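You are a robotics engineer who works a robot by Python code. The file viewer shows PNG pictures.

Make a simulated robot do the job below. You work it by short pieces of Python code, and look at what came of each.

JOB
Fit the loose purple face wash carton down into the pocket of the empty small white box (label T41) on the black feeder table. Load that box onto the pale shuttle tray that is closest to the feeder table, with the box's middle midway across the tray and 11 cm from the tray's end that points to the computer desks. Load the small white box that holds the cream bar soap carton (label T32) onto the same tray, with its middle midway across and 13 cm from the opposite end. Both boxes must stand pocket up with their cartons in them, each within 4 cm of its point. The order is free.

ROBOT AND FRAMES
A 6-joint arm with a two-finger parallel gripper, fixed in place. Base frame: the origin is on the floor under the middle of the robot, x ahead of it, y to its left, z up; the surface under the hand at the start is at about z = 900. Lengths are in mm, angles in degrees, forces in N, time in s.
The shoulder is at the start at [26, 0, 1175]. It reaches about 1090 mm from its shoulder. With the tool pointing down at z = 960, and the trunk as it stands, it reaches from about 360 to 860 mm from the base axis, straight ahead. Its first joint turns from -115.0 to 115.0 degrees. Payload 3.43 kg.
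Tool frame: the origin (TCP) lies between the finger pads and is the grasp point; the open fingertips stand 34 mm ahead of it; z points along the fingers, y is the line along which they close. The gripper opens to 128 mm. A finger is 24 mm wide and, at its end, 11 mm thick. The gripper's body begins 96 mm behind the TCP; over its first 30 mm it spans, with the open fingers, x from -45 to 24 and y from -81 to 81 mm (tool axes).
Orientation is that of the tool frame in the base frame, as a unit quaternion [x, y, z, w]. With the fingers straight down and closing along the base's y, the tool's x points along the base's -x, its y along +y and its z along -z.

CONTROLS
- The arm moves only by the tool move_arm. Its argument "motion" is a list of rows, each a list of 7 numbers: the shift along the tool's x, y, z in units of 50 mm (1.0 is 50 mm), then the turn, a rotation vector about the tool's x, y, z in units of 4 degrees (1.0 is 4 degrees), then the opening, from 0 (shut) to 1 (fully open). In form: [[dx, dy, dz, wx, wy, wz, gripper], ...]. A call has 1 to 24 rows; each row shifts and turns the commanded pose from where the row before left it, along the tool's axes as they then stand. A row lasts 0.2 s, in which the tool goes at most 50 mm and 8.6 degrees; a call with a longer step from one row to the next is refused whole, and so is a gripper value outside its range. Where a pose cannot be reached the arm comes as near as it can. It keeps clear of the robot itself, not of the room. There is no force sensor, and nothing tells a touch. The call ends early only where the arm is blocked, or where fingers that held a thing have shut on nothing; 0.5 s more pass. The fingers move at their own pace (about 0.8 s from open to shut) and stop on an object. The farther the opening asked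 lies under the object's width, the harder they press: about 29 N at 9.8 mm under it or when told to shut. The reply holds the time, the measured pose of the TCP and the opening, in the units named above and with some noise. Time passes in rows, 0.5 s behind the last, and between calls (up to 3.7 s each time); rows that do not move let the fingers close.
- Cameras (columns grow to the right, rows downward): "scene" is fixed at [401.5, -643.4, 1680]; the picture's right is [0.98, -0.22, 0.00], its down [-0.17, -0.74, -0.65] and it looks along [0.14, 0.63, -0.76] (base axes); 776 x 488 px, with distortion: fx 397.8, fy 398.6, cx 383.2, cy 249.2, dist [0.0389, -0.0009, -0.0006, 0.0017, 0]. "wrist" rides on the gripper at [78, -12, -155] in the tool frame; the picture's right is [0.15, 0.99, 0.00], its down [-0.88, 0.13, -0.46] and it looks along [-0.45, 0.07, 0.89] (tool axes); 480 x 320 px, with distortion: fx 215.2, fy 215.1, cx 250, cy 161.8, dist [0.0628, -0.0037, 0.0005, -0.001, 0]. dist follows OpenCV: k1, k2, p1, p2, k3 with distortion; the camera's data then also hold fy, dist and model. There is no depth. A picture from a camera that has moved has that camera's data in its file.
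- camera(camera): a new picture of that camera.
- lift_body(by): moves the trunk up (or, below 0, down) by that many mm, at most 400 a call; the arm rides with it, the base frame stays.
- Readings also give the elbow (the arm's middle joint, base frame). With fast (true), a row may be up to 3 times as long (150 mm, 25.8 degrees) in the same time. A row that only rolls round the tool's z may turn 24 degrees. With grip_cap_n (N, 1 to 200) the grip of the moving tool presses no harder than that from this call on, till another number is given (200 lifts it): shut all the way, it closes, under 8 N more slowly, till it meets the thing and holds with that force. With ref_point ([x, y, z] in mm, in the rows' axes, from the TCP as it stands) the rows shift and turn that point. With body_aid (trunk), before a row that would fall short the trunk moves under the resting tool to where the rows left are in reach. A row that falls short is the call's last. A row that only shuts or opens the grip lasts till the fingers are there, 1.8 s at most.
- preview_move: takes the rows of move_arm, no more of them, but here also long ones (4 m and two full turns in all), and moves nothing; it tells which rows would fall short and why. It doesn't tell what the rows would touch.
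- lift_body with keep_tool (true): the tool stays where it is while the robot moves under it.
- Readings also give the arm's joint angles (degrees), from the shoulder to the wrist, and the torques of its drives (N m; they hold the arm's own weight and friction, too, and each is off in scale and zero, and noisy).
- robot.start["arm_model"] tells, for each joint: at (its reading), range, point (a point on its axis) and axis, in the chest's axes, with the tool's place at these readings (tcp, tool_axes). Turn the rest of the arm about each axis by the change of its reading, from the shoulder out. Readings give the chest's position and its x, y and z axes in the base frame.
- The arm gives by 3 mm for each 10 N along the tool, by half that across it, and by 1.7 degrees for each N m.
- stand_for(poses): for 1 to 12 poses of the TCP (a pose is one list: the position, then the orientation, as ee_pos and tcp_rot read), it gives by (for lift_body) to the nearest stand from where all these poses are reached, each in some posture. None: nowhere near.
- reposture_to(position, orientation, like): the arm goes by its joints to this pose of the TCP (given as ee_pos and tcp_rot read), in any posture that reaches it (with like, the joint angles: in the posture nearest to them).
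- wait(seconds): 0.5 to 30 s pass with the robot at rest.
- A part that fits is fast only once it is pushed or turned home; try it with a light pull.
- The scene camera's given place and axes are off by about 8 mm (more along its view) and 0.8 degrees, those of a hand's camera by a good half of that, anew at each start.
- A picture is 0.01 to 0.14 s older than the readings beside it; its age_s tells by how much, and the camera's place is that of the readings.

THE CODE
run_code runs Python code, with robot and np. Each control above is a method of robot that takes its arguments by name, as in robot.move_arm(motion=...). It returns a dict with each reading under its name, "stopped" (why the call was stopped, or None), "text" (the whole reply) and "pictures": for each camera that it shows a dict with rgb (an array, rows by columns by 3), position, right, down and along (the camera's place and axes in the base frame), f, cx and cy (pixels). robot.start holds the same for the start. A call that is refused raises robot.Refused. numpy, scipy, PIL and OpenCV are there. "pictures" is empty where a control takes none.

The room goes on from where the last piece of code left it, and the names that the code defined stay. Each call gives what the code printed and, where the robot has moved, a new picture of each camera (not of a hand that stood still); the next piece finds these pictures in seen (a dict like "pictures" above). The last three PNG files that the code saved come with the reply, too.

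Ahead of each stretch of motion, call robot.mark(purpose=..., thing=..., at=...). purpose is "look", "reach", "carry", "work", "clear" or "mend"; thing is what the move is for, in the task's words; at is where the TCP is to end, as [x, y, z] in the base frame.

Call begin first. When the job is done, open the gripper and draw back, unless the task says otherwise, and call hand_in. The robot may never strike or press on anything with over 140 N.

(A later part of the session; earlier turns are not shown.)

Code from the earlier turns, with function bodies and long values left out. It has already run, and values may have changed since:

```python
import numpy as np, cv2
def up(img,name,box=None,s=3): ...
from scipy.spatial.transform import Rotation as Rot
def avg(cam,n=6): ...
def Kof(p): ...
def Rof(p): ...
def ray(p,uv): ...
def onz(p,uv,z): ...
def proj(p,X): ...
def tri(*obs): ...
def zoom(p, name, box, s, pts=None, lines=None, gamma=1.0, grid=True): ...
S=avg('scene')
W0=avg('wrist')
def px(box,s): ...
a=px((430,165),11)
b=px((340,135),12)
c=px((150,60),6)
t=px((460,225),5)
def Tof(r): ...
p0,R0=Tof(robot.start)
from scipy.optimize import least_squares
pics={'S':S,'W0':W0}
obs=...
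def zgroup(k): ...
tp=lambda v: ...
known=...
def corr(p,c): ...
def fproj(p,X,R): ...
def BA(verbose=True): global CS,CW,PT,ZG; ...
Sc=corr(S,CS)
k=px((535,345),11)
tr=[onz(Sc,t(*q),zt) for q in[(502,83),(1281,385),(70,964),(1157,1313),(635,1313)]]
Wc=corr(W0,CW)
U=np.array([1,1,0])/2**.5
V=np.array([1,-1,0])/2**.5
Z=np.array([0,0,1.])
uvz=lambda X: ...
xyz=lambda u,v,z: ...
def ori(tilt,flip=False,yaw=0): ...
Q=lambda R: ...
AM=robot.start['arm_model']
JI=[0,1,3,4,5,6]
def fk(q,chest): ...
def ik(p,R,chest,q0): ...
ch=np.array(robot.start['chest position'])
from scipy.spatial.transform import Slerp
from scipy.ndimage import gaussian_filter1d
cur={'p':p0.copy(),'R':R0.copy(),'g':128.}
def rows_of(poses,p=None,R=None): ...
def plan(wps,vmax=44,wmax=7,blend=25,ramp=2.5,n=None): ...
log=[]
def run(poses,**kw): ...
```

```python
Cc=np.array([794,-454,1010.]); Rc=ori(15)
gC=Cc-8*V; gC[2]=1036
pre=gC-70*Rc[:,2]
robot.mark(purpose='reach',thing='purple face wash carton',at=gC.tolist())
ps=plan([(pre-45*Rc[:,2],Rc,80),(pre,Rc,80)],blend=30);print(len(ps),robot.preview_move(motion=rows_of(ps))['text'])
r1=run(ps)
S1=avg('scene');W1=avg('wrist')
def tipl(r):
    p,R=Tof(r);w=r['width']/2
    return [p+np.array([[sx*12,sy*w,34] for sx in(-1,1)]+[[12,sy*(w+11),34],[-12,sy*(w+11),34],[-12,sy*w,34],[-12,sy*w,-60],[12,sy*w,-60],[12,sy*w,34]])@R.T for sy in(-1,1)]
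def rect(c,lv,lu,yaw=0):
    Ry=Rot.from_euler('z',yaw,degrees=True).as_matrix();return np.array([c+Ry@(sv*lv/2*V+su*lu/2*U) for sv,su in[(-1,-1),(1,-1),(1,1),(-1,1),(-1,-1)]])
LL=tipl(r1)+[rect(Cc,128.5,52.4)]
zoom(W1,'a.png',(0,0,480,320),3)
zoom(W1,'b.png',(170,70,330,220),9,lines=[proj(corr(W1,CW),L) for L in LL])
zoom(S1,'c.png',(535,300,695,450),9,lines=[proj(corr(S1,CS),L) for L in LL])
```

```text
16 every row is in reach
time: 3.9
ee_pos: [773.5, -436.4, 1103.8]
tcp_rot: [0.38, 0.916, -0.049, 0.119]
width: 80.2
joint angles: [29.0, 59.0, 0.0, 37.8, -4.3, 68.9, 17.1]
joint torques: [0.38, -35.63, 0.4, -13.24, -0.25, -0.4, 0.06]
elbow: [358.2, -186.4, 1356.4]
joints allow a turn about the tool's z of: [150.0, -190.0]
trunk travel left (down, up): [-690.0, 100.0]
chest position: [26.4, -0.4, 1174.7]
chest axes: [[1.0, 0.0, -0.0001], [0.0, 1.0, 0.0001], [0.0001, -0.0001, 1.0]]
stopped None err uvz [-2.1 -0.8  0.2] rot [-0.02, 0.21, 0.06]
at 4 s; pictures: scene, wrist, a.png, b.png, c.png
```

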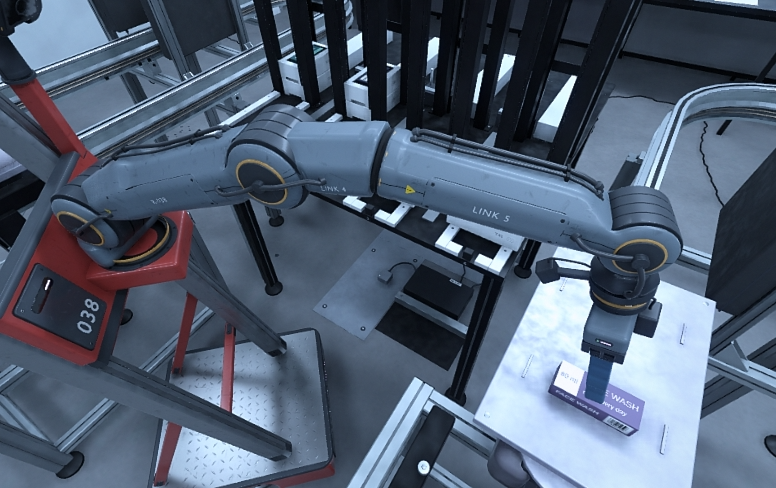

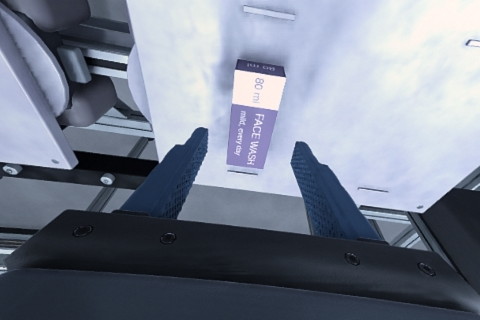

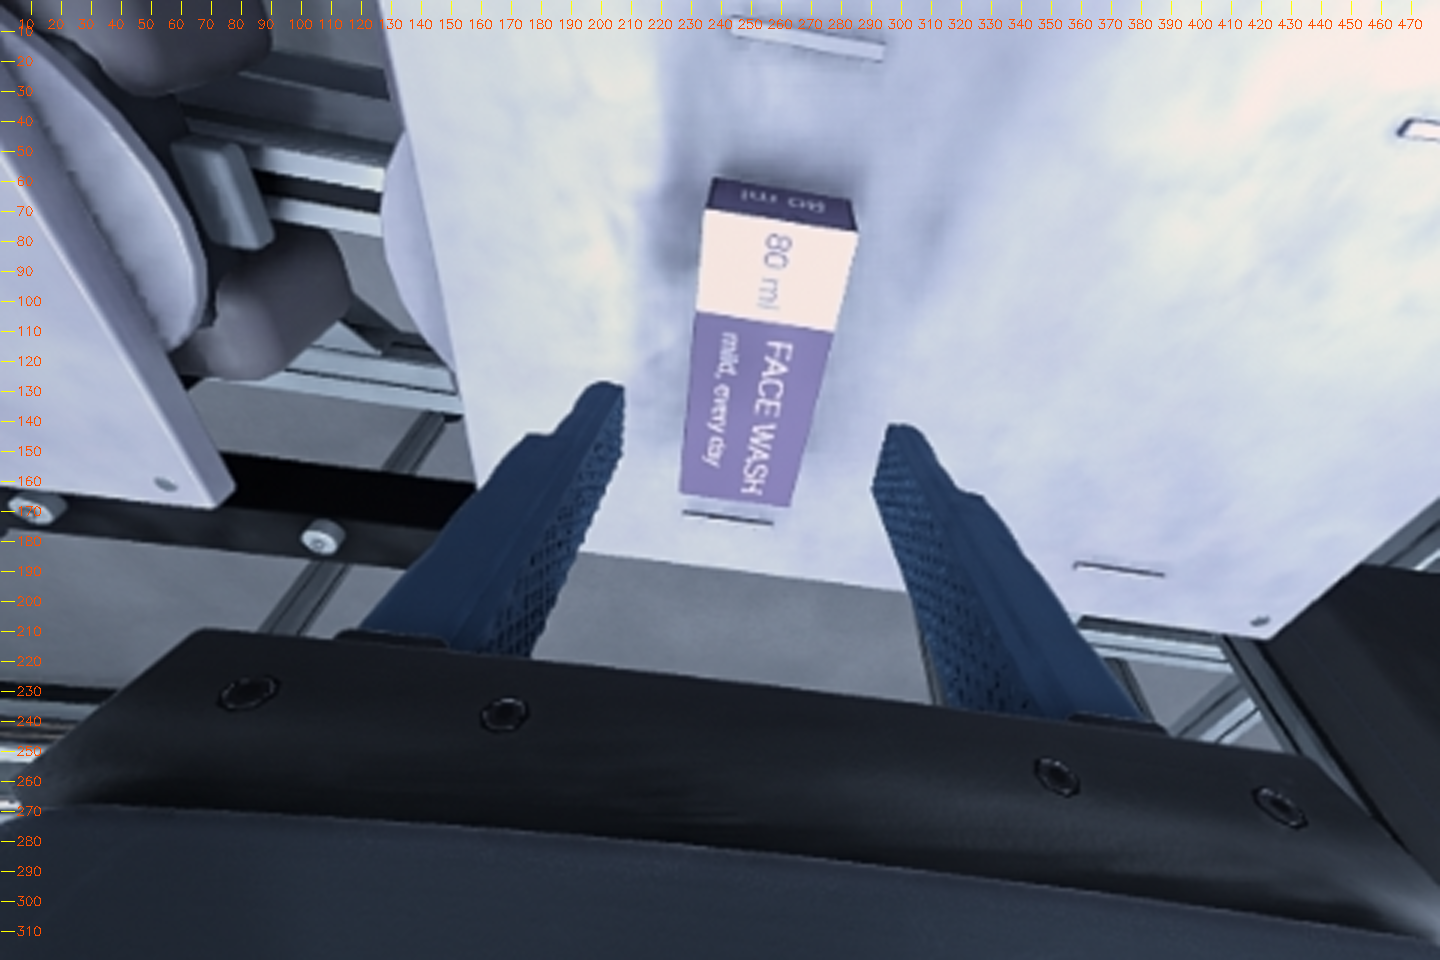

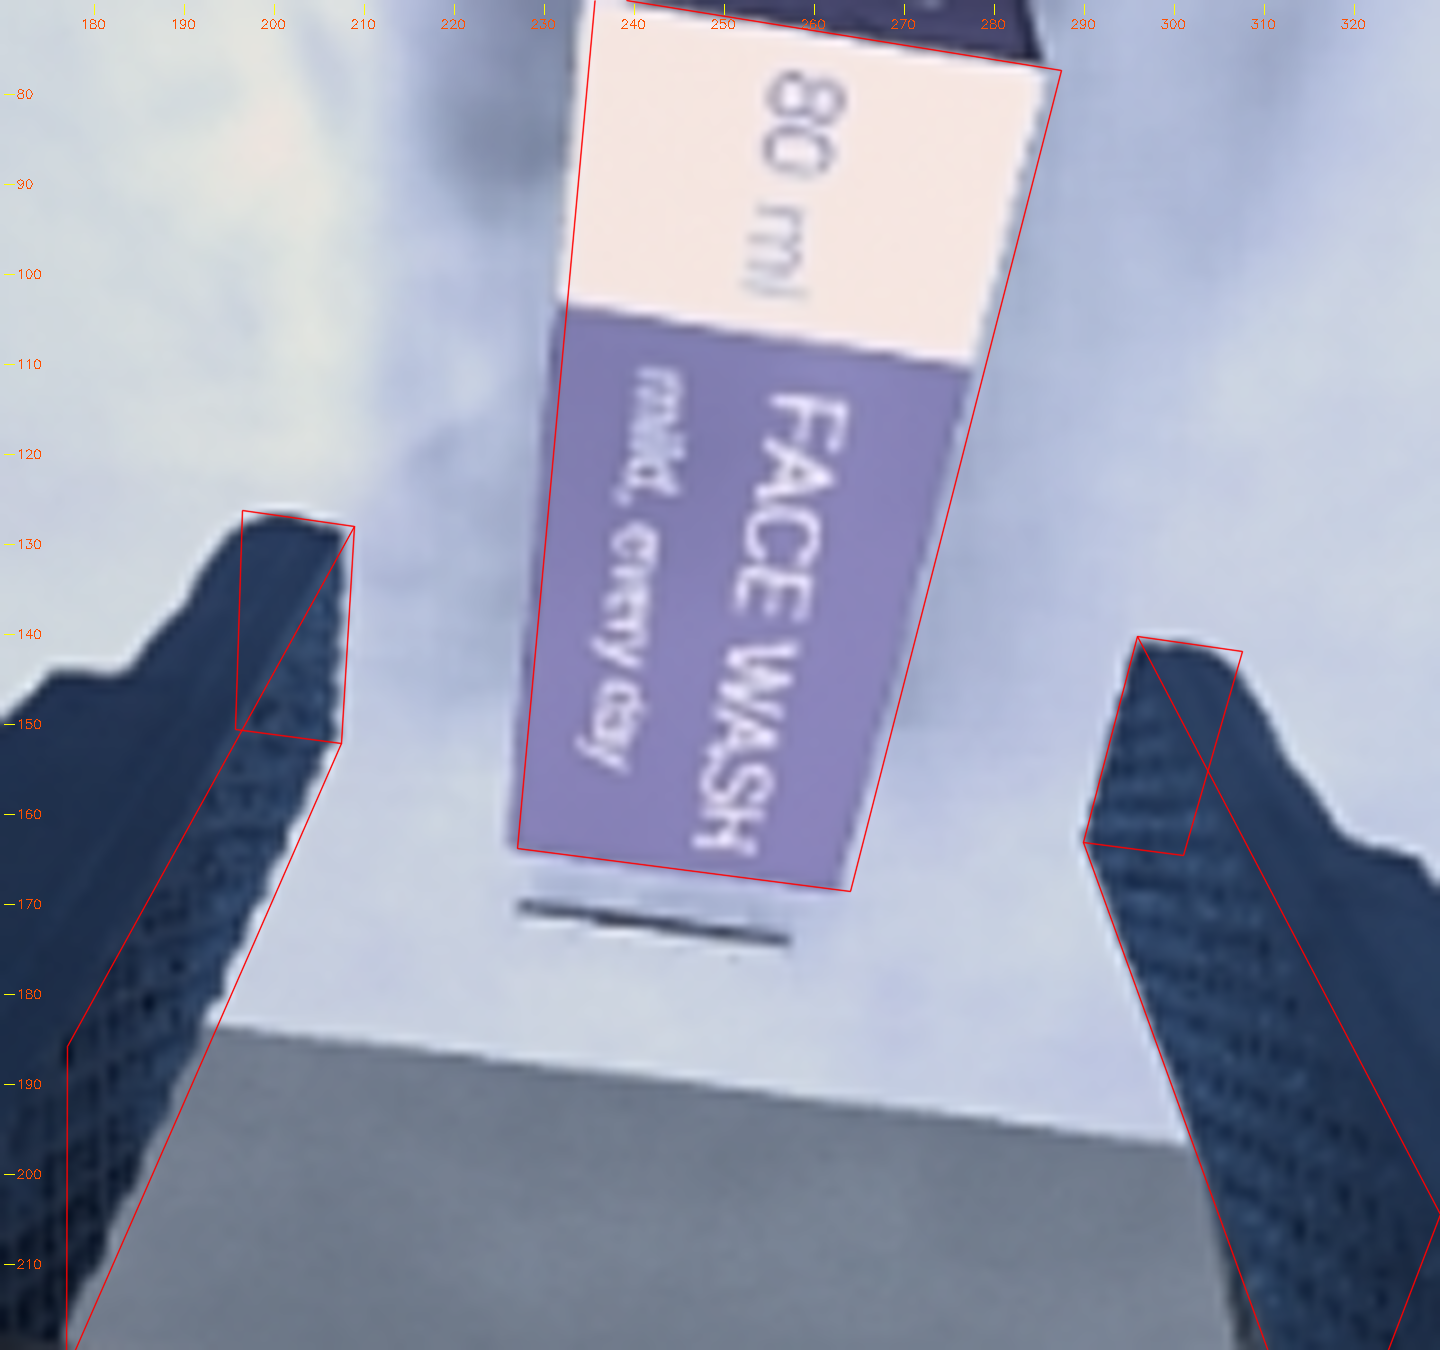

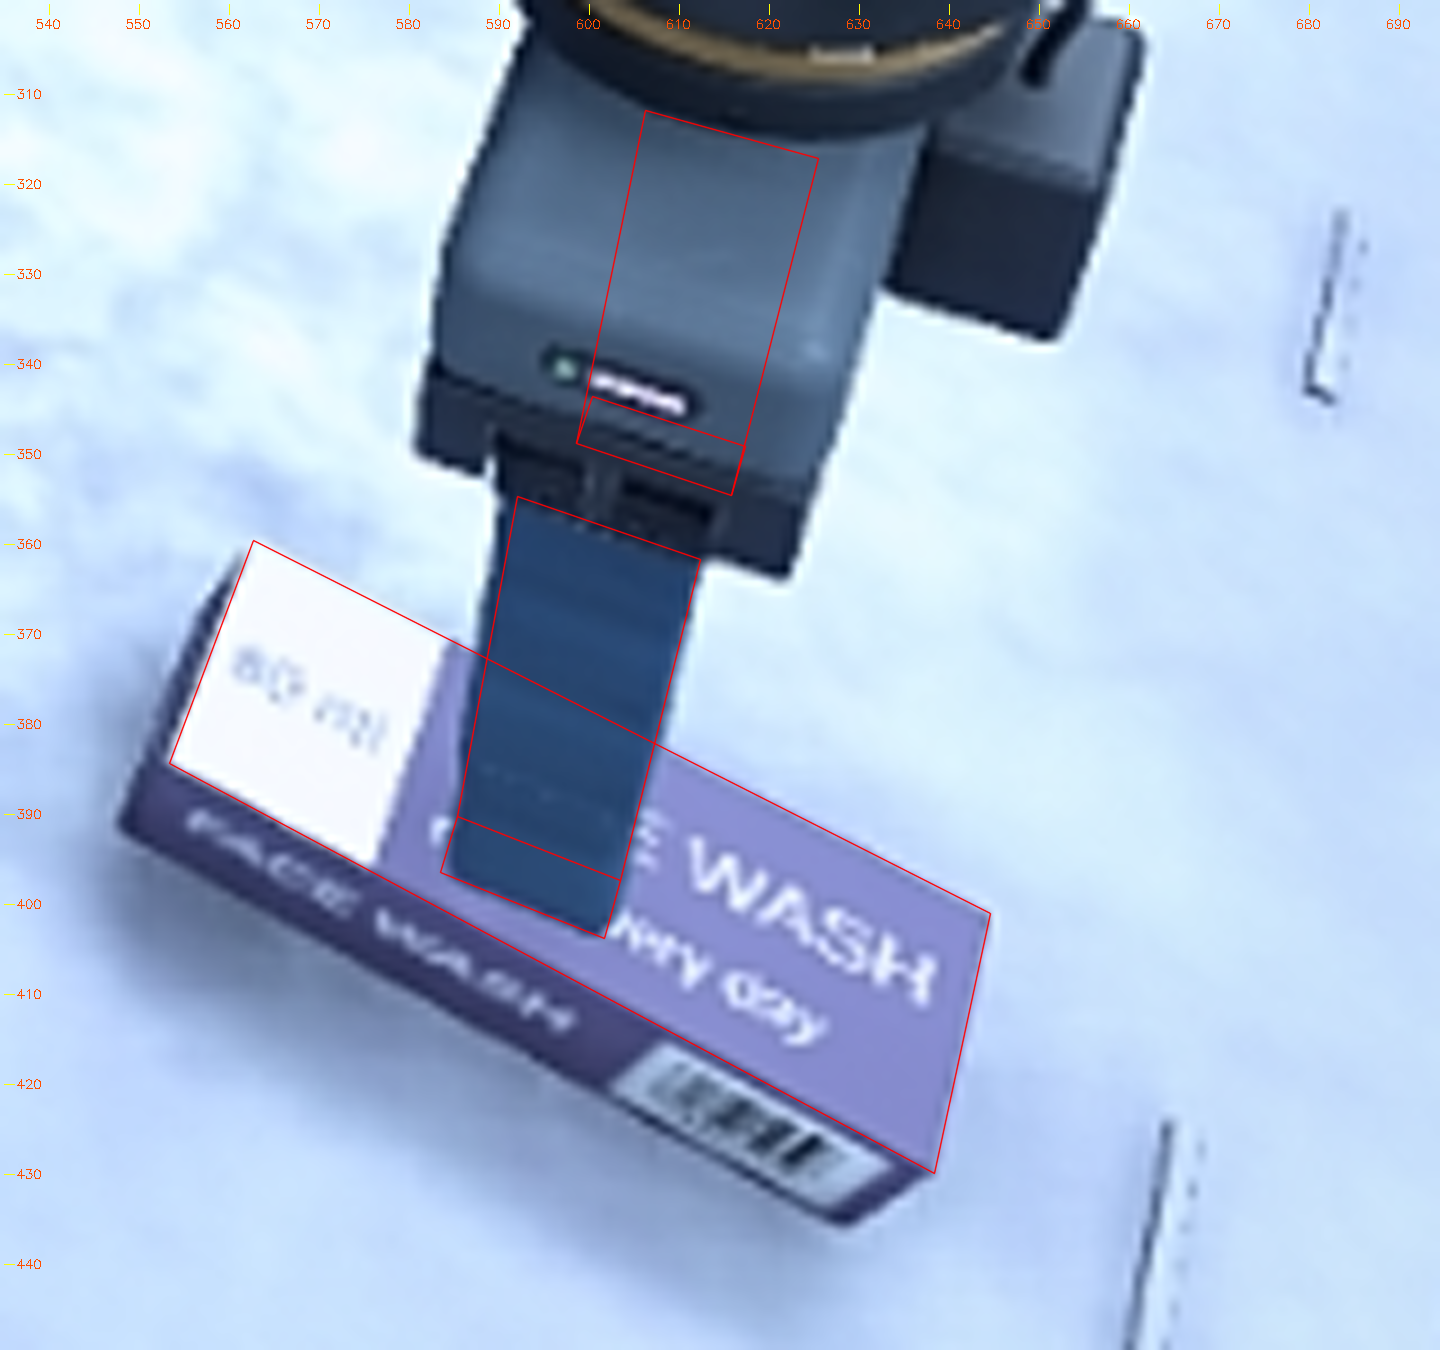

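```python
print(r1['pictures']['wrist']['position'],W1['position'],seen['wrist']['position'])
pics['W1']=W1
w3=px((0,0),3);w9=px((170,70),9);s9=px((535,300),9)
m={'C_nl':(k(203,436),w3(704,209)),'C_fl':(k(308,165),w9(1045,62)),'C_nr':(k(1141,937),w9(506,848)),'C_fr':(k(1213,620),w9(838,890)),
'C_m1':(k(458,568),w9(557,303)),'C_m2':(k(549,286),w9(973,369)),'C_nl_bot':(k(140,515),w3(712,177)),'T_fr':(t(1281,385),w3(1271,640)),'T_scr':(t(1229,394),w3(1260,622))}
for n_,(u_,v_) in m.items():
    if n_!='T_scr': obs+=[('S',n_,u_,.4),('W1',n_,v_,.4)]
p1,R1=Tof(r1);tp=lambda v:p1+R1@np.array(v,float)
known+=[('W1',tp([12,-40,34]),w9(345,529),1),('W1',tp([-12,-40,34]),w9(334,742),1),('W1',tp([12,40,34]),w9(1138,640),1),('W1',tp([-12,40,34]),w9(1083,841),1),
('S',tp([12,-51,34]),s9(445,874),.8),('S',tp([-12,-51,34]),s9(605,939),.8)]
BA(False)
for n_ in PT:
    if n_[0] in 'ABCT': print(n_,uvz(PT[n_]))
Sc=corr(S,CS);W1c=corr(W1,CW)
print('tray',[uvz(onz(Sc,t(*q),ZG['tray'])) for q in[(502,83),(1281,385),(70,964),(1157,1313),(635,1313)]],[uvz(onz(W1c,w3(*q),ZG['tray'])) for q in[(385,10),(475,480)]])
```

```text
Traceback (most recent call last):
  File "code11", line 2, in <module>
    print(r1['pictures']['wrist']['position'],W1['position'],seen['wrist']['position'])
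          ~~~~~~~~~~~~~~^^^^^^^^^
KeyError: 'wrist'
at 4 s; pictures: none, as the robot has not moved
```

```python
p1,R1=Tof(r1)
print(R0.T@(W0['position']-p0),R1.T@(W1['position']-p1),W1['position'],seen['wrist']['position'])
W1b=avg('wrist');print(W1b['position'],np.abs(W1b['rgb'].astype(float)-W1['rgb']).mean())
pics['W1']=W1
w3=px((0,0),3);w9=px((170,70),9);s9=px((535,300),9)
m={'C_nl':(k(203,436),w3(704,209)),'C_fl':(k(308,165),w9(1045,62)),'C_nr':(k(1141,937),w9(506,848)),'C_fr':(k(1213,620),w9(838,890)),
'C_m1':(k(458,568),w9(557,303)),'C_m2':(k(549,286),w9(973,369)),'C_nl_bot':(k(140,515),w3(712,177)),'T_fr':(t(1281,385),w3(1271,640)),'T_scr':(t(1229,394),w3(1260,622))}
for n_,(u_,v_) in m.items():
    if n_!='T_scr': obs+=[('S',n_,u_,.4),('W1',n_,v_,.4)]
tp=lambda v:p1+R1@np.array(v,float)
known+=[('W1',tp([12,-40,34]),w9(345,529),1),('W1',tp([-12,-40,34]),w9(334,742),1),('W1',tp([12,40,34]),w9(1138,640),1),('W1',tp([-12,40,34]),w9(1083,841),1),
('S',tp([12,-51,34]),s9(445,874),.8),('S',tp([-12,-51,34]),s9(605,939),.8)]
BA(False)
for n_ in PT:
    if n_[0] in 'ABCT': print(n_,uvz(PT[n_]))
Sc=corr(S,CS);W1c=corr(W1,CW)
print('tray',[uvz(onz(Sc,t(*q),ZG['tray'])) for q in[(502,83),(1281,385),(70,964),(1157,1313),(635,1313)]],[uvz(onz(W1c,w3(*q),ZG['tray'])) for q in[(385,10),(475,480)]])
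```

```text
[  77.7   -9.9 -155.9] [  77.8  -10.8 -155.6] [ 684.6 -362.8 1234.4] [ 684.6 -362.8 1234.4]
[ 684.6 -362.8 1234.4] 3.949895833333333
cs [-4.86, -1.51, 17.97, -0.29, 0.54, 0.13] cw [-0.92, -1.68, 2.57, -0.17, 0.15, -0.09] {'ctop': np.float64(1012.4), 'floor': np.float64(3.2), 'rail': np.float64(913.9), 'top': np.float64(975.1), 'tray': np.float64(979.5)} rms 0.3917836584032941
A_bl [660.2 460.1 975.1]
A_fl [551.2 459.7 975.2]
A_fl_bot [550.9 461.2 916.8]
A_fr [550.6 653.5 975. ]
Ap_bl [640.3 477.2 975.2]
Ap_fl [572.8 477.  975.2]
B_bl [660.1 166.6 975.1]
B_br [660.4 359.5 975.2]
B_fl [552.8 166.5 975.1]
B_fl_bot [553.3 165.8 914.5]
B_fr [551.  359.4 975. ]
B_fr_bot [552.4 359.6 915.7]
Bp_bl [640.8 183.2 975.1]
Bp_br [640.5 342.4 975.2]
Bp_fl [573.5 182.6 975.1]
Bp_fr [573.2 342.3 975.2]
C_fl [ 264.8  817.1 1012.4]
C_fr [ 264.9  945.4 1012.4]
C_m1 [ 213.5  853.8 1012.4]
C_m2 [ 265.3  854.1 1012.5]
C_nl [ 213.5  817.6 1012.4]
C_nl_bot [213.7 817.5 979.7]
C_nr [ 213.   945.1 1012.4]
T_fr [ 574.6 1034.7  979.4]
tray [array([572.2, 732.3, 979.5]), array([ 573.1, 1035. ,  979.5]), array([104.9, 729.2, 979.5]), array([ 188.9, 1032.6,  979.5]), array([104.9, 908.3, 979.5])] [array([108.3, 787.1, 979.5]), array([105.3, 984.8, 979.5])]
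at 4 s; pictures: none, as the robot has not moved
```

```python
cur.update(p=p1,R=R1)
gC=xyz(239.1,875,1037.2)
robot.mark(purpose='reach',thing='purple face wash carton',at=gC.tolist())
r2=run(plan([(gC,Rc,68)],vmax=25,ramp=2))
p2,R2=Tof(r2)
if np.linalg.norm(p2-gC)<2.5:
    r3=run([(gC,Rc,0)],grip_cap_n=20)
    S2=avg('scene');W2=avg('wrist')
    Cc=xyz(239.1,881.3,1012.4)
    LL=tipl(r3)+[rect(Cc,127.8,51.7)]
    zoom(W2,'b.png',(160,70,340,230),7,lines=[proj(corr(W2,CW),L) for L in LL])
    zoom(S2,'c.png',(535,330,695,450),9,lines=[proj(corr(S2,CS),L) for L in LL])
```

```text
time: 5.2
ee_pos: [789.1, -448.5, 1037.5]
tcp_rot: [0.38, 0.916, -0.052, 0.122]
width: 68.1
joint angles: [29.2, 65.7, 0.0, 34.2, -4.7, 65.5, 17.3]
joint torques: [-0.41, -37.34, 0.79, -13.32, -0.31, -0.38, 0.21]
elbow: [374.2, -195.5, 1309.1]
joints allow a turn about the tool's z of: [150.0, -190.0]
trunk travel left (down, up): [-690.0, 100.0]
chest position: [26.5, -0.4, 1174.7]
chest axes: [[1.0, 0.0, -0.0002], [0.0, 1.0, 0.0001], [0.0002, -0.0001, 1.0]]
stopped None err uvz [1.7 0.1 0.3] rot [0.16, -0.23, 0.04]
time: 6.7
ee_pos: [789.0, -448.8, 1037.6]
tcp_rot: [0.38, 0.915, -0.053, 0.122]
width: 50.8
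joint angles: [29.2, 65.7, 0.0, 34.1, -4.8, 65.5, 17.3]
joint torques: [0.13, -35.24, 0.11, -13.08, -0.19, -0.39, 0.07]
elbow: [374.2, -195.5, 1309.1]
joints allow a turn about the tool's z of: [150.0, -190.0]
trunk travel left (down, up): [-690.0, 100.0]
chest position: [26.4, -0.4, 1174.7]
chest axes: [[1.0, 0.0, 0.0], [0.0, 1.0, 0.0001], [0.0, -0.0001, 1.0]]
stopped None err uvz [1.5 0.3 0.4] rot [0.27, -0.29, 0.07]
at 7 s; pictures: scene, wrist, b.png, c.png
```

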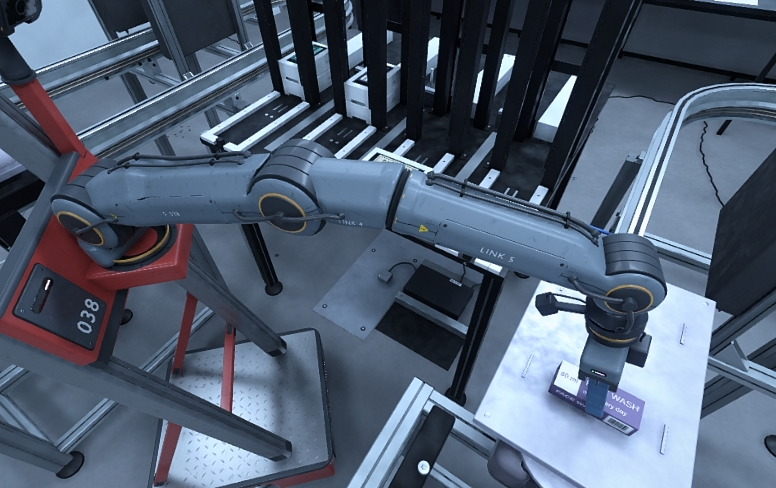

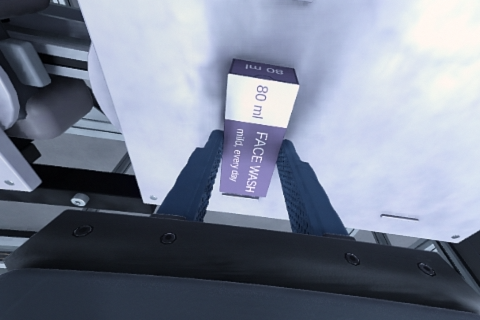

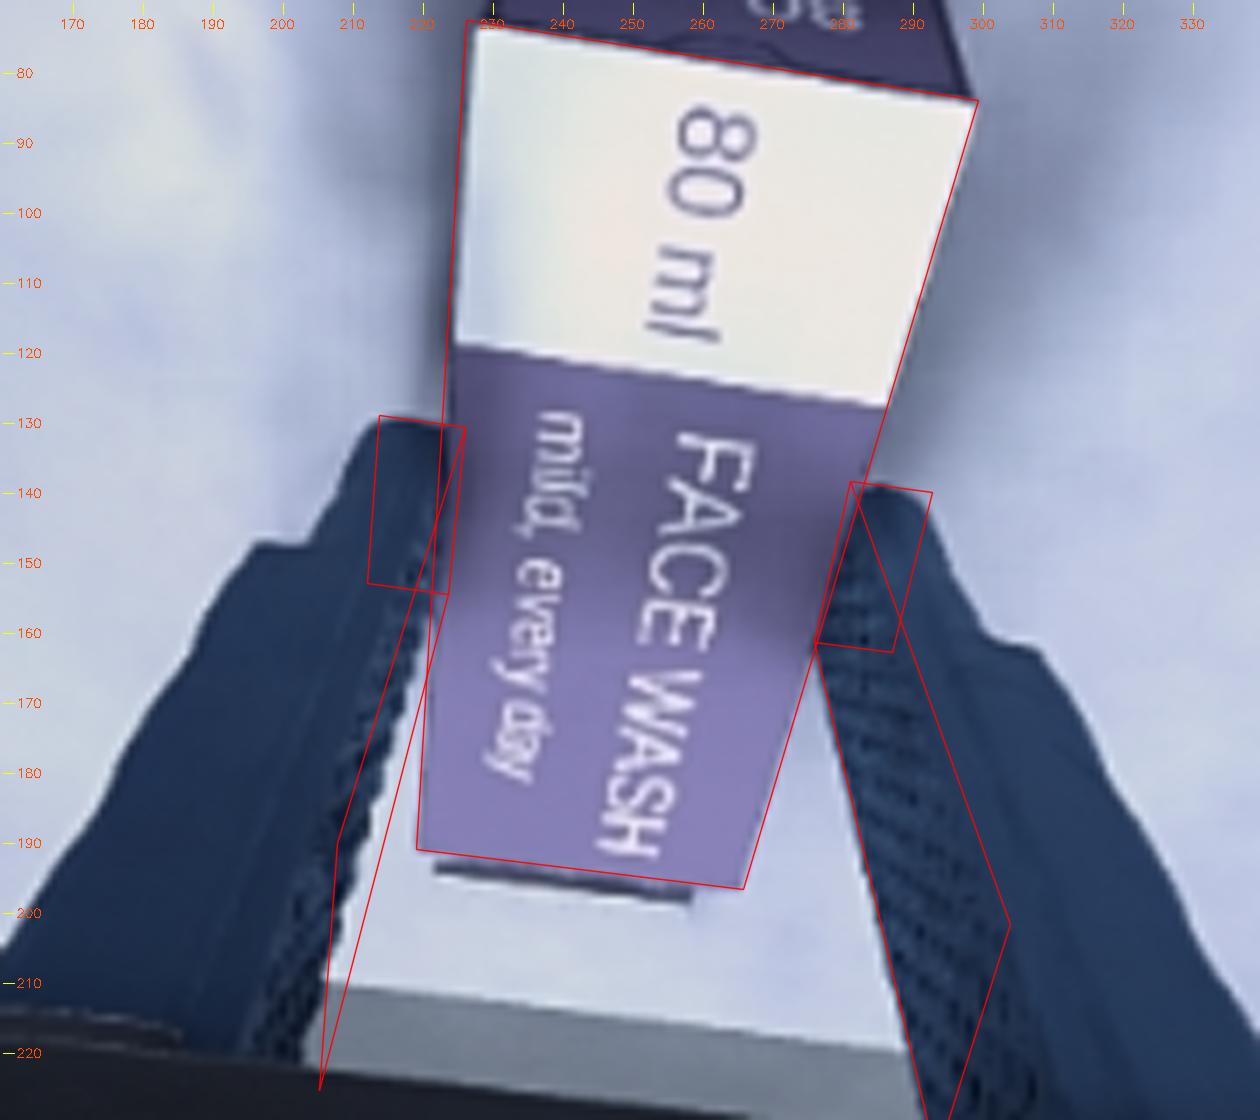

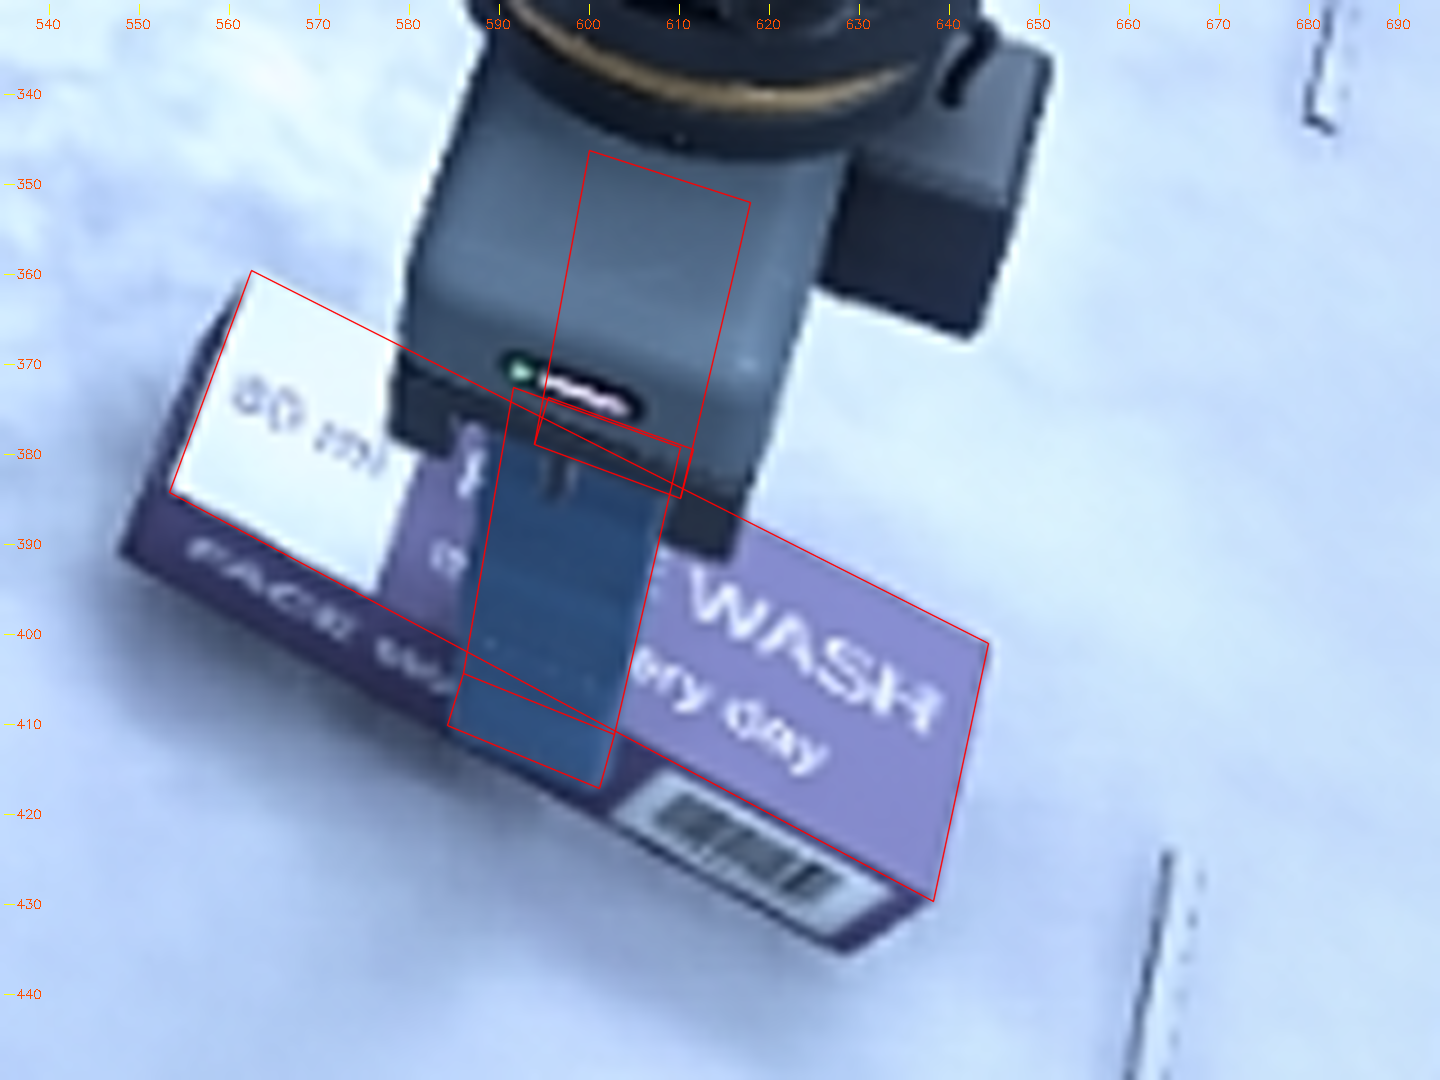

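```python
cur.update(p=pre+Rc@R1.T@(gC-p1),R=Rc@R1.T@Rc)
p3,R3=Tof(r3)
cart_tool=(rect(xyz(240.2,881.3,1012.4),127.8,51.7)-p3)@R3
cartb_tool=(rect(xyz(240.2,881.3,979.5),127.8,51.7)-p3)@R3
pk=xyz(606,550.6,1012.5)
robot.mark(purpose='carry',thing='purple face wash carton',at=pk.tolist())
ps=plan([(xyz(243,868,1095),Rc,0),(pk+85*Z,Rc,0),(pk+42*Z,Rc,0)],vmax=40,blend=18,ramp=3);print(len(ps),robot.preview_move(motion=rows_of(ps))['text'])
r4=run(ps);p4,R4=Tof(r4)
S4=avg('scene');W4=avg('wrist')
Ac=xyz(605.8,556.6,975.1);Bc=xyz(606.2,263,975.1)
LL=[p4+cart_tool@R4.T,p4+cartb_tool@R4.T,rect(Ac,193.5,109),rect(Ac,159.5,67.4)]
zoom(W4,'b.png',(130,0,400,230),5,lines=[proj(corr(W4,CW),L) for L in LL],gamma=1.3)
zoom(W4,'a.png',(130,0,400,230),5,gamma=1.3)
zoom(S4,'c.png',(430,140,560,270),10,lines=[proj(corr(S4,CS),L) for L in LL+tipl(r4)])
```

```text
18 every row is in reach
time: 10.7
ee_pos: [817.4, 38.8, 1053.0]
tcp_rot: [0.38, 0.916, -0.048, 0.12]
width: 50.8
joint angles: [-6.4, 49.4, 0.0, 62.8, -13.4, 59.0, 57.7]
joint torques: [0.08, -33.81, 0.58, -13.36, -0.34, -0.29, 0.05]
elbow: [371.4, 38.4, 1419.8]
joints allow a turn about the tool's z of: [110.0, -230.0]
trunk travel left (down, up): [-690.0, 100.0]
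chest position: [26.4, -0.3, 1174.7]
chest axes: [[1.0, 0.0, 0.0], [0.0, 1.0, 0.0], [0.0, 0.0, 1.0]]
stopped None err uvz [-0.6 -0.  -1.5] rot [-0.17, 0.15, 0.08]
at 11 s; pictures: scene, wrist, b.png, a.png, c.png
```

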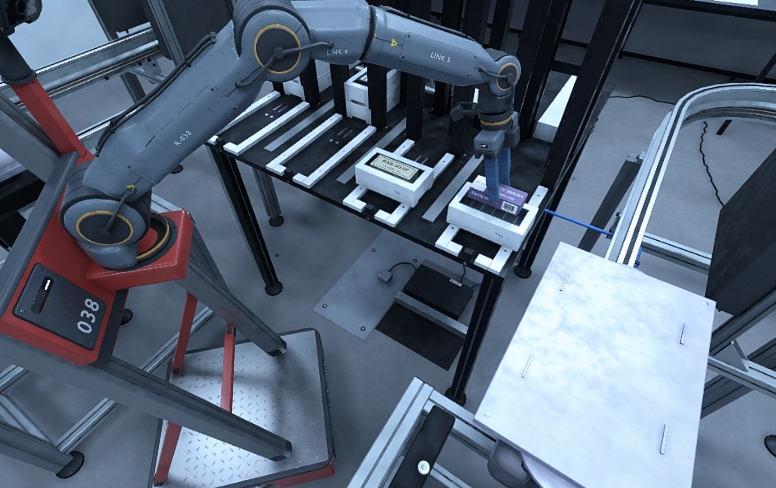

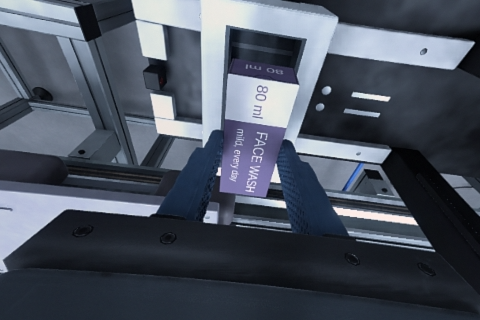

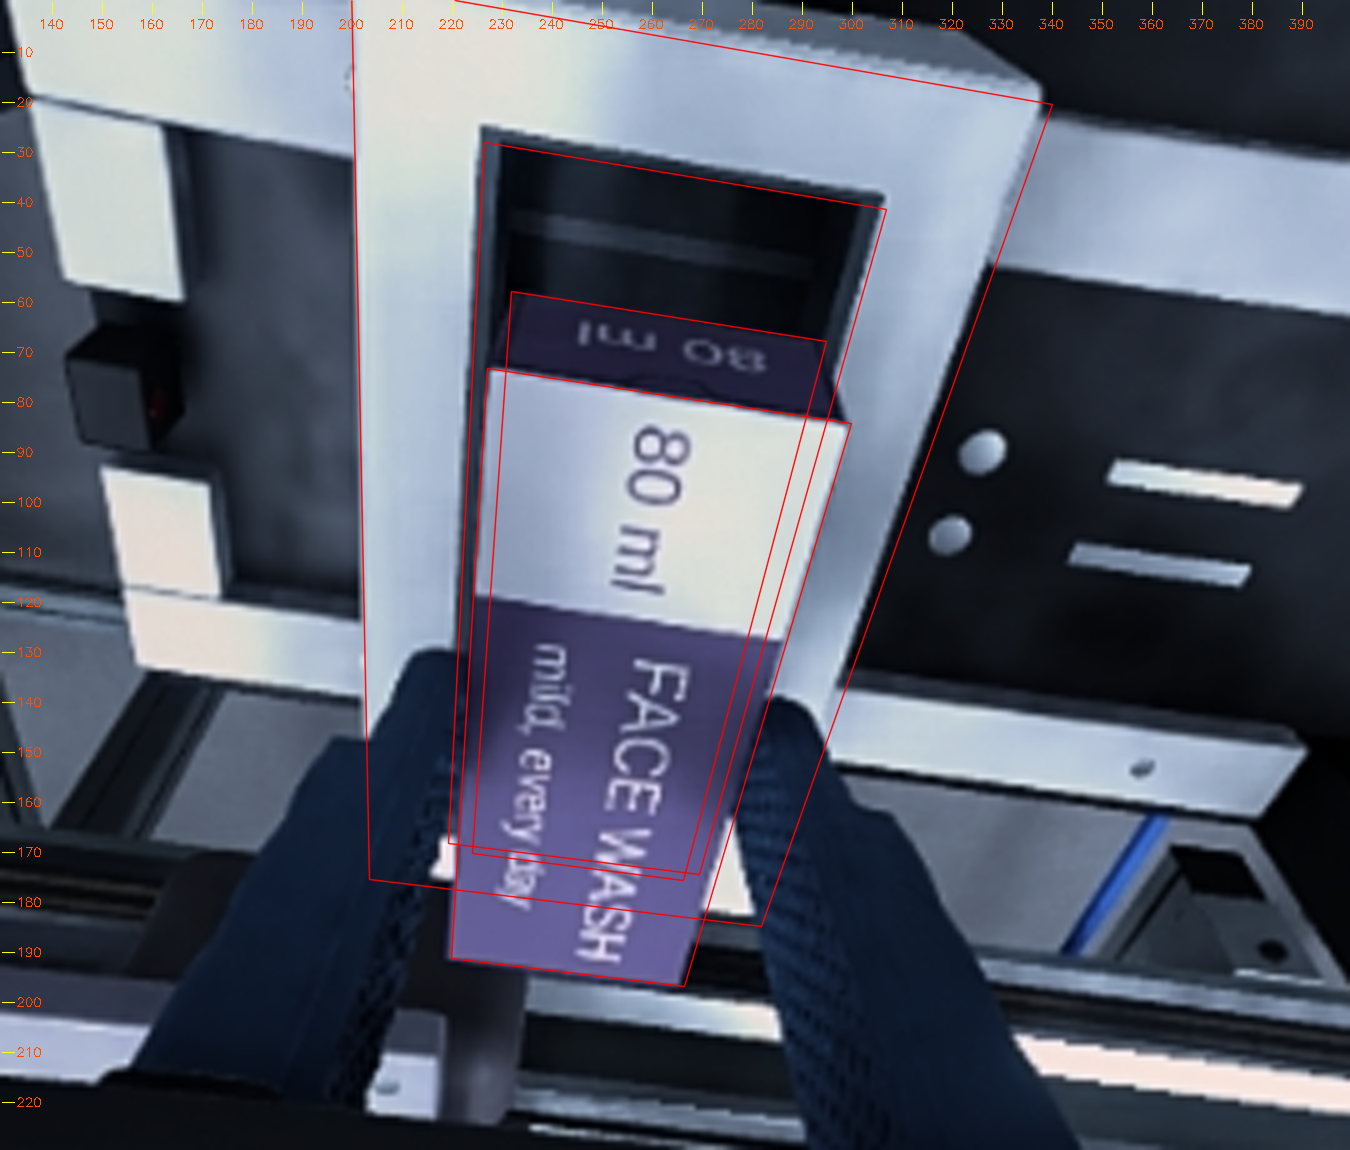

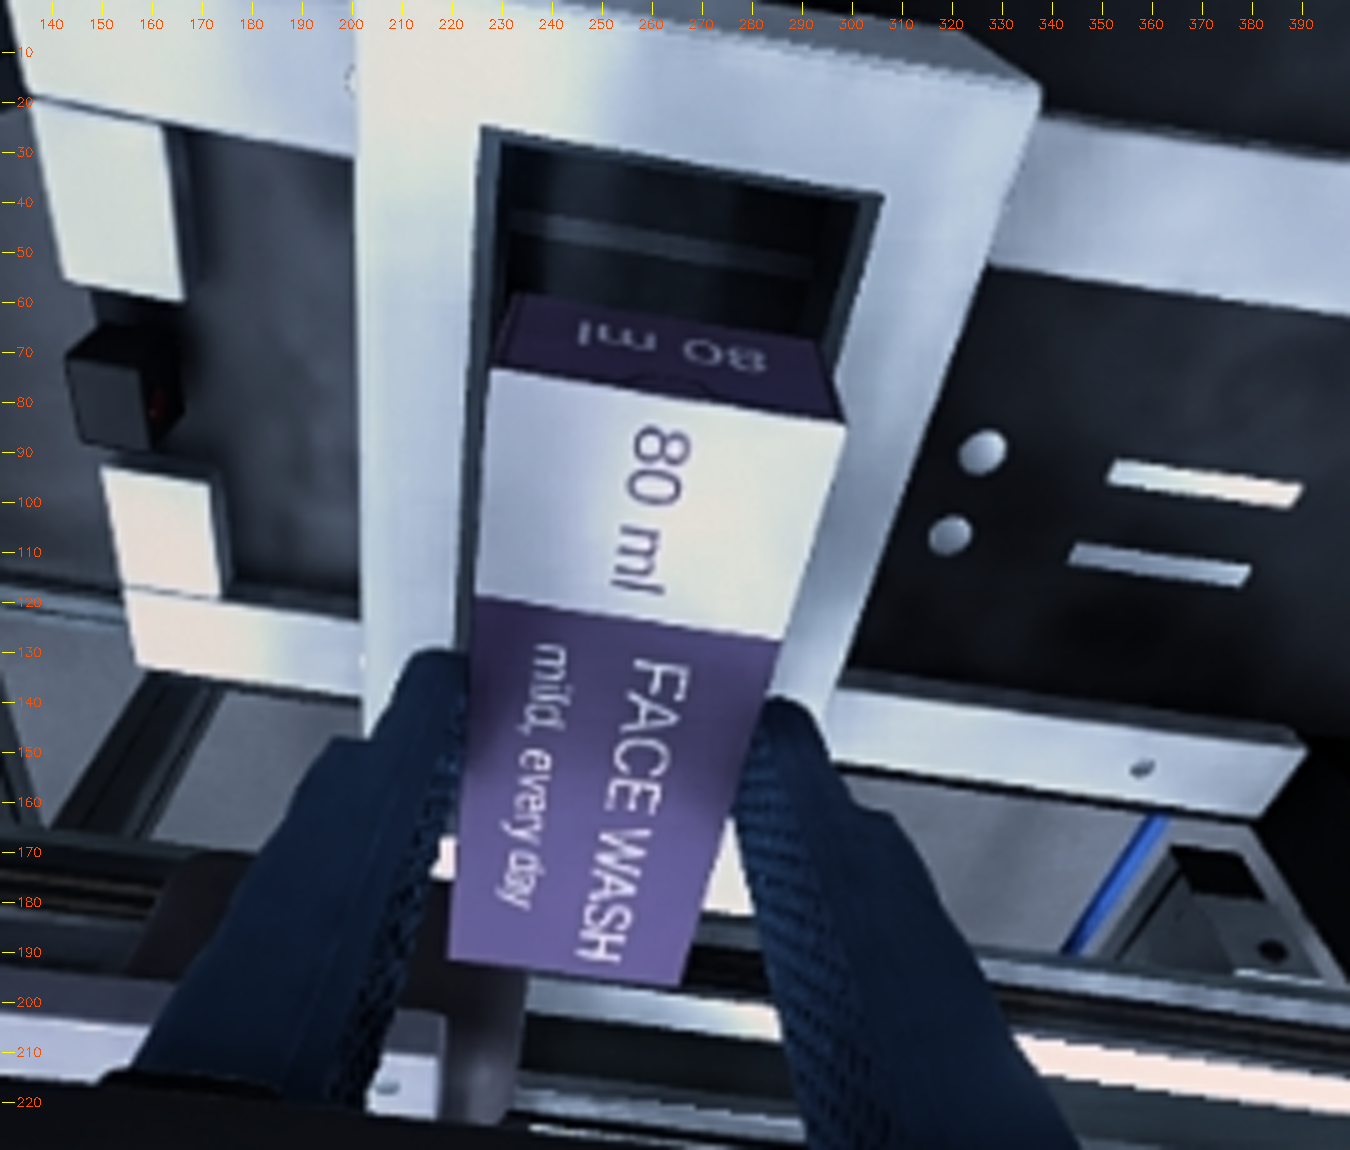

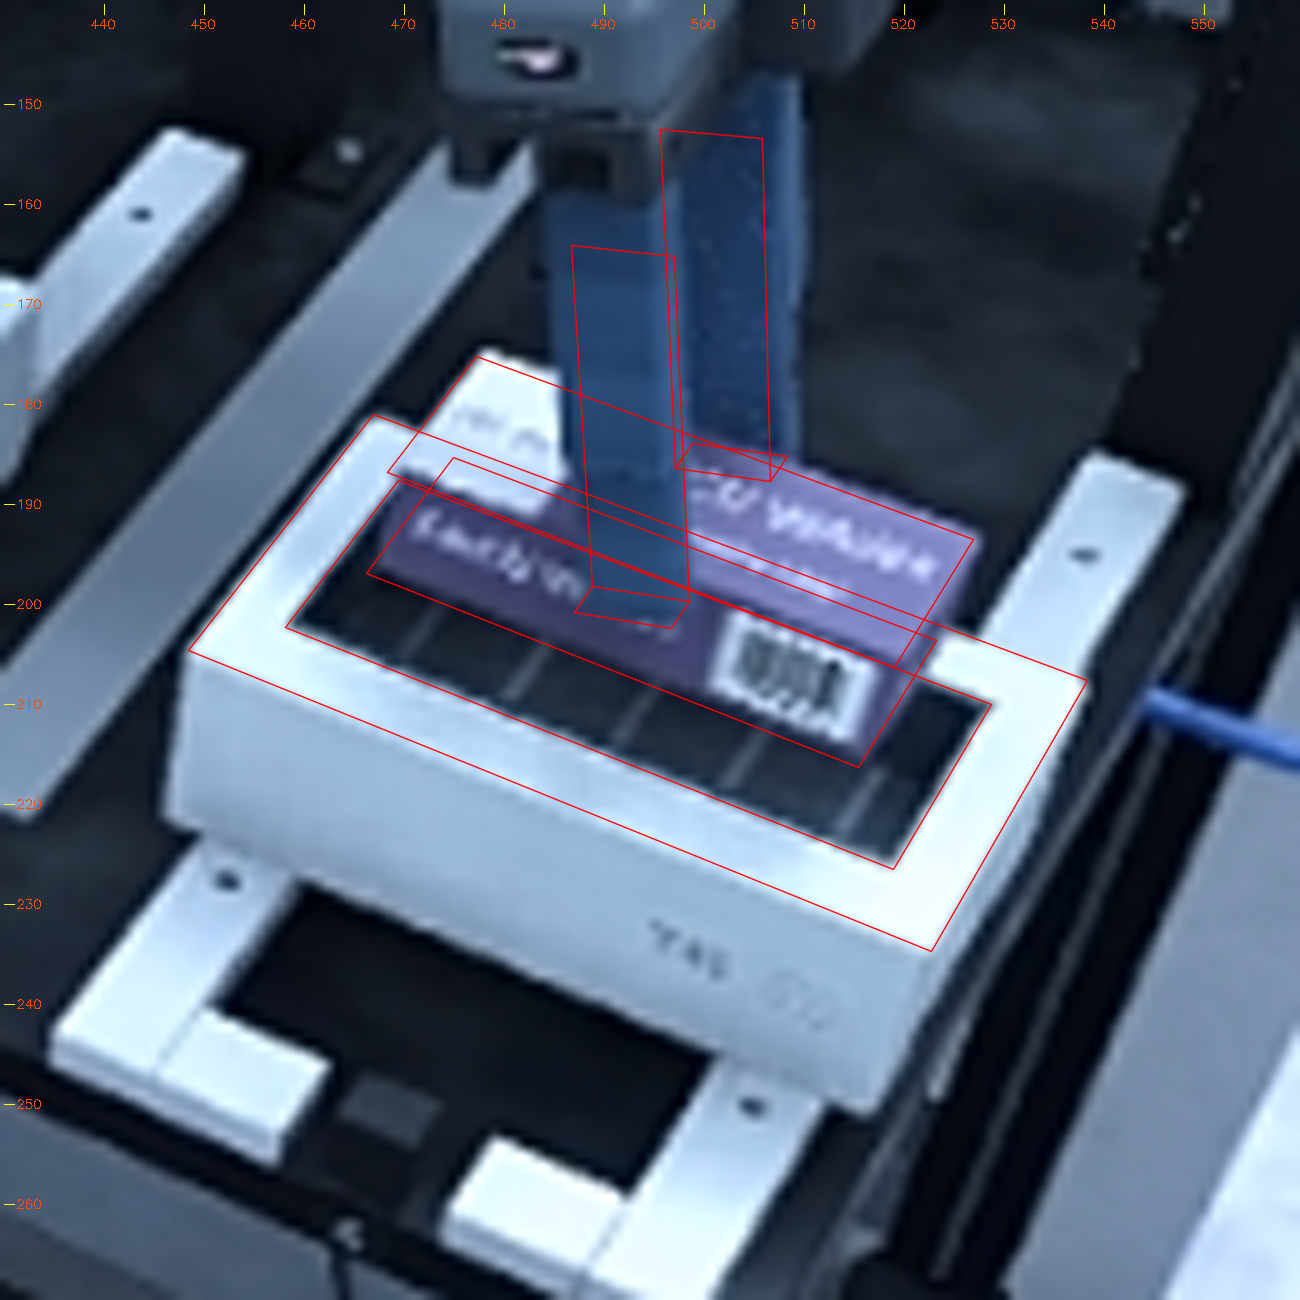

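```python
pics['W4']=W4;w5=px((130,0),5)
obs+=[('W4','Ap_fl',w5(480,124),.6),('W4','Ap_bl',w5(886,195),.6),('W4','A_bl',w5(1046,88),.9),('W4','r1',w5(185,303),.6),('W4','r2',w5(212,483),.6),
('W4','s10',w5(1142,768),.5),('S','s10',a(1192,335),.4),('W4','r5',w5(1308,745),.7),('S','r5',a(1203,224),.5)]
tp=lambda v:p4+R4@np.array(v,float);s10=px((430,140),10)
known+=[('S',tp(cart_tool[3]),s10(481,348),.8),('S',tp(cart_tool[2]),s10(981,535),.8)]
BA(False)
for n_ in PT:
    if n_[0] in 'ABT': print(n_,uvz(PT[n_]))
W4c=corr(W4,CW)
print([uvz(onz(W4c,w5(*q),ZG['top'])) for q in [(354,200),(358,600),(965,320),(850,660),(755,915),(480,124),(886,195)]])
```

```text
cs [-0.95, -2.78, 17.95, -0.19, 0.83, 0.07] cw [-0.89, -0.52, 2.92, -0.41, 0.11, -0.0] {'ctop': np.float64(1012.5), 'floor': np.float64(2.8), 'rail': np.float64(912.0), 'top': np.float64(973.9), 'tray': np.float64(979.6)} rms 0.4391147375000591
A_bl [659.3 458.9 973.9]
A_fl [550.8 458.8 973.9]
A_fl_bot [550.4 460.1 915.4]
A_fr [550.4 652.4 973.7]
Ap_bl [639.4 475.9 973.9]
Ap_fl [571.5 475.6 974.1]
B_bl [659.5 165.1 973.9]
B_br [659.7 358.2 973.9]
B_fl [552.3 165.1 973.9]
B_fl_bot [552.4 164.2 913.5]
B_fr [550.5 358.4 973.8]
B_fr_bot [551.6 358.3 914.5]
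Bp_bl [640.2 181.7 973.9]
Bp_br [639.8 341.2 974. ]
Bp_fl [573.  181.2 973.9]
Bp_fr [572.7 341.2 973.9]
T_fr [ 572.6 1032.4  979.5]
[array([550.5, 489. , 973.9]), array([549.5, 566.9, 973.9]), array([659.2, 492.2, 973.9]), array([660. , 564.8, 973.9]), array([658.3, 650.3, 973.9]), array([571.1, 475. , 973.9]), array([639.1, 475.4, 973.9])]
at 11 s; pictures: none, as the robot has not moved
```

```python
pk=xyz(605.6,549.3,1011.8)
robot.mark(purpose='carry',thing='purple face wash carton',at=pk.tolist())
r5=run(plan([(pk,Rc,0)],vmax=12,ramp=2))
if not r5['stopped']:
    robot.mark(purpose='clear',thing='purple face wash carton',at=pk.tolist())
    r6=run([(pk,Rc,62)])
    p6,R6=Tof(r6)
    S6=avg('scene');W6=avg('wrist')
    Ac=xyz(605.1,555.4,973.9);Bc=xyz(605.8,261.5,973.9)
    LL=[rect(Ac+4*Z,127.8,51.7),rect(Ac,193.5,109),rect(Ac,159.5,67.8)]
    zoom(W6,'b.png',(130,0,400,230),5,lines=[proj(corr(W6,CW),L) for L in LL],gamma=1.)
    zoom(S6,'c.png',(430,140,560,270),10)
```

```text
time: 12.1
ee_pos: [817.2, 40.3, 1012.1]
tcp_rot: [0.38, 0.916, -0.049, 0.119]
width: 50.8
joint angles: [-6.6, 51.5, 0.0, 64.8, -14.1, 55.1, 59.0]
joint torques: [-0.28, -32.15, 0.31, -12.61, -0.44, -0.27, 0.17]
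elbow: [376.7, 40.4, 1402.1]
joints allow a turn about the tool's z of: [110.0, -230.0]
trunk travel left (down, up): [-690.0, 100.0]
chest position: [26.5, -0.2, 1174.7]
chest axes: [[1.0, 0.0, -0.0001], [0.0, 1.0, -0.0001], [0.0001, 0.0001, 1.0]]
stopped None err uvz [0.7 0.1 0.3] rot [-0.02, 0.21, 0.06]
time: 12.9
ee_pos: [817.1, 40.3, 1012.4]
tcp_rot: [0.381, 0.916, -0.049, 0.12]
width: 62.2
joint angles: [-6.6, 51.6, 0.0, 64.6, -14.2, 55.3, 59.0]
joint torques: [-0.87, -29.76, 0.17, -12.12, -0.27, -0.21, 0.22]
elbow: [377.5, 41.5, 1402.0]
joints allow a turn about the tool's z of: [110.0, -230.0]
trunk travel left (down, up): [-690.0, 100.0]
chest position: [26.3, -0.3, 1174.7]
chest axes: [[1.0, 0.0, 0.0001], [0.0, 1.0, 0.0], [-0.0001, 0.0, 1.0]]
stopped None err uvz [ 0.7 -0.   0.6] rot [-0.05, 0.11, 0.18]
at 13 s; pictures: scene, wrist, b.png, c.png
```

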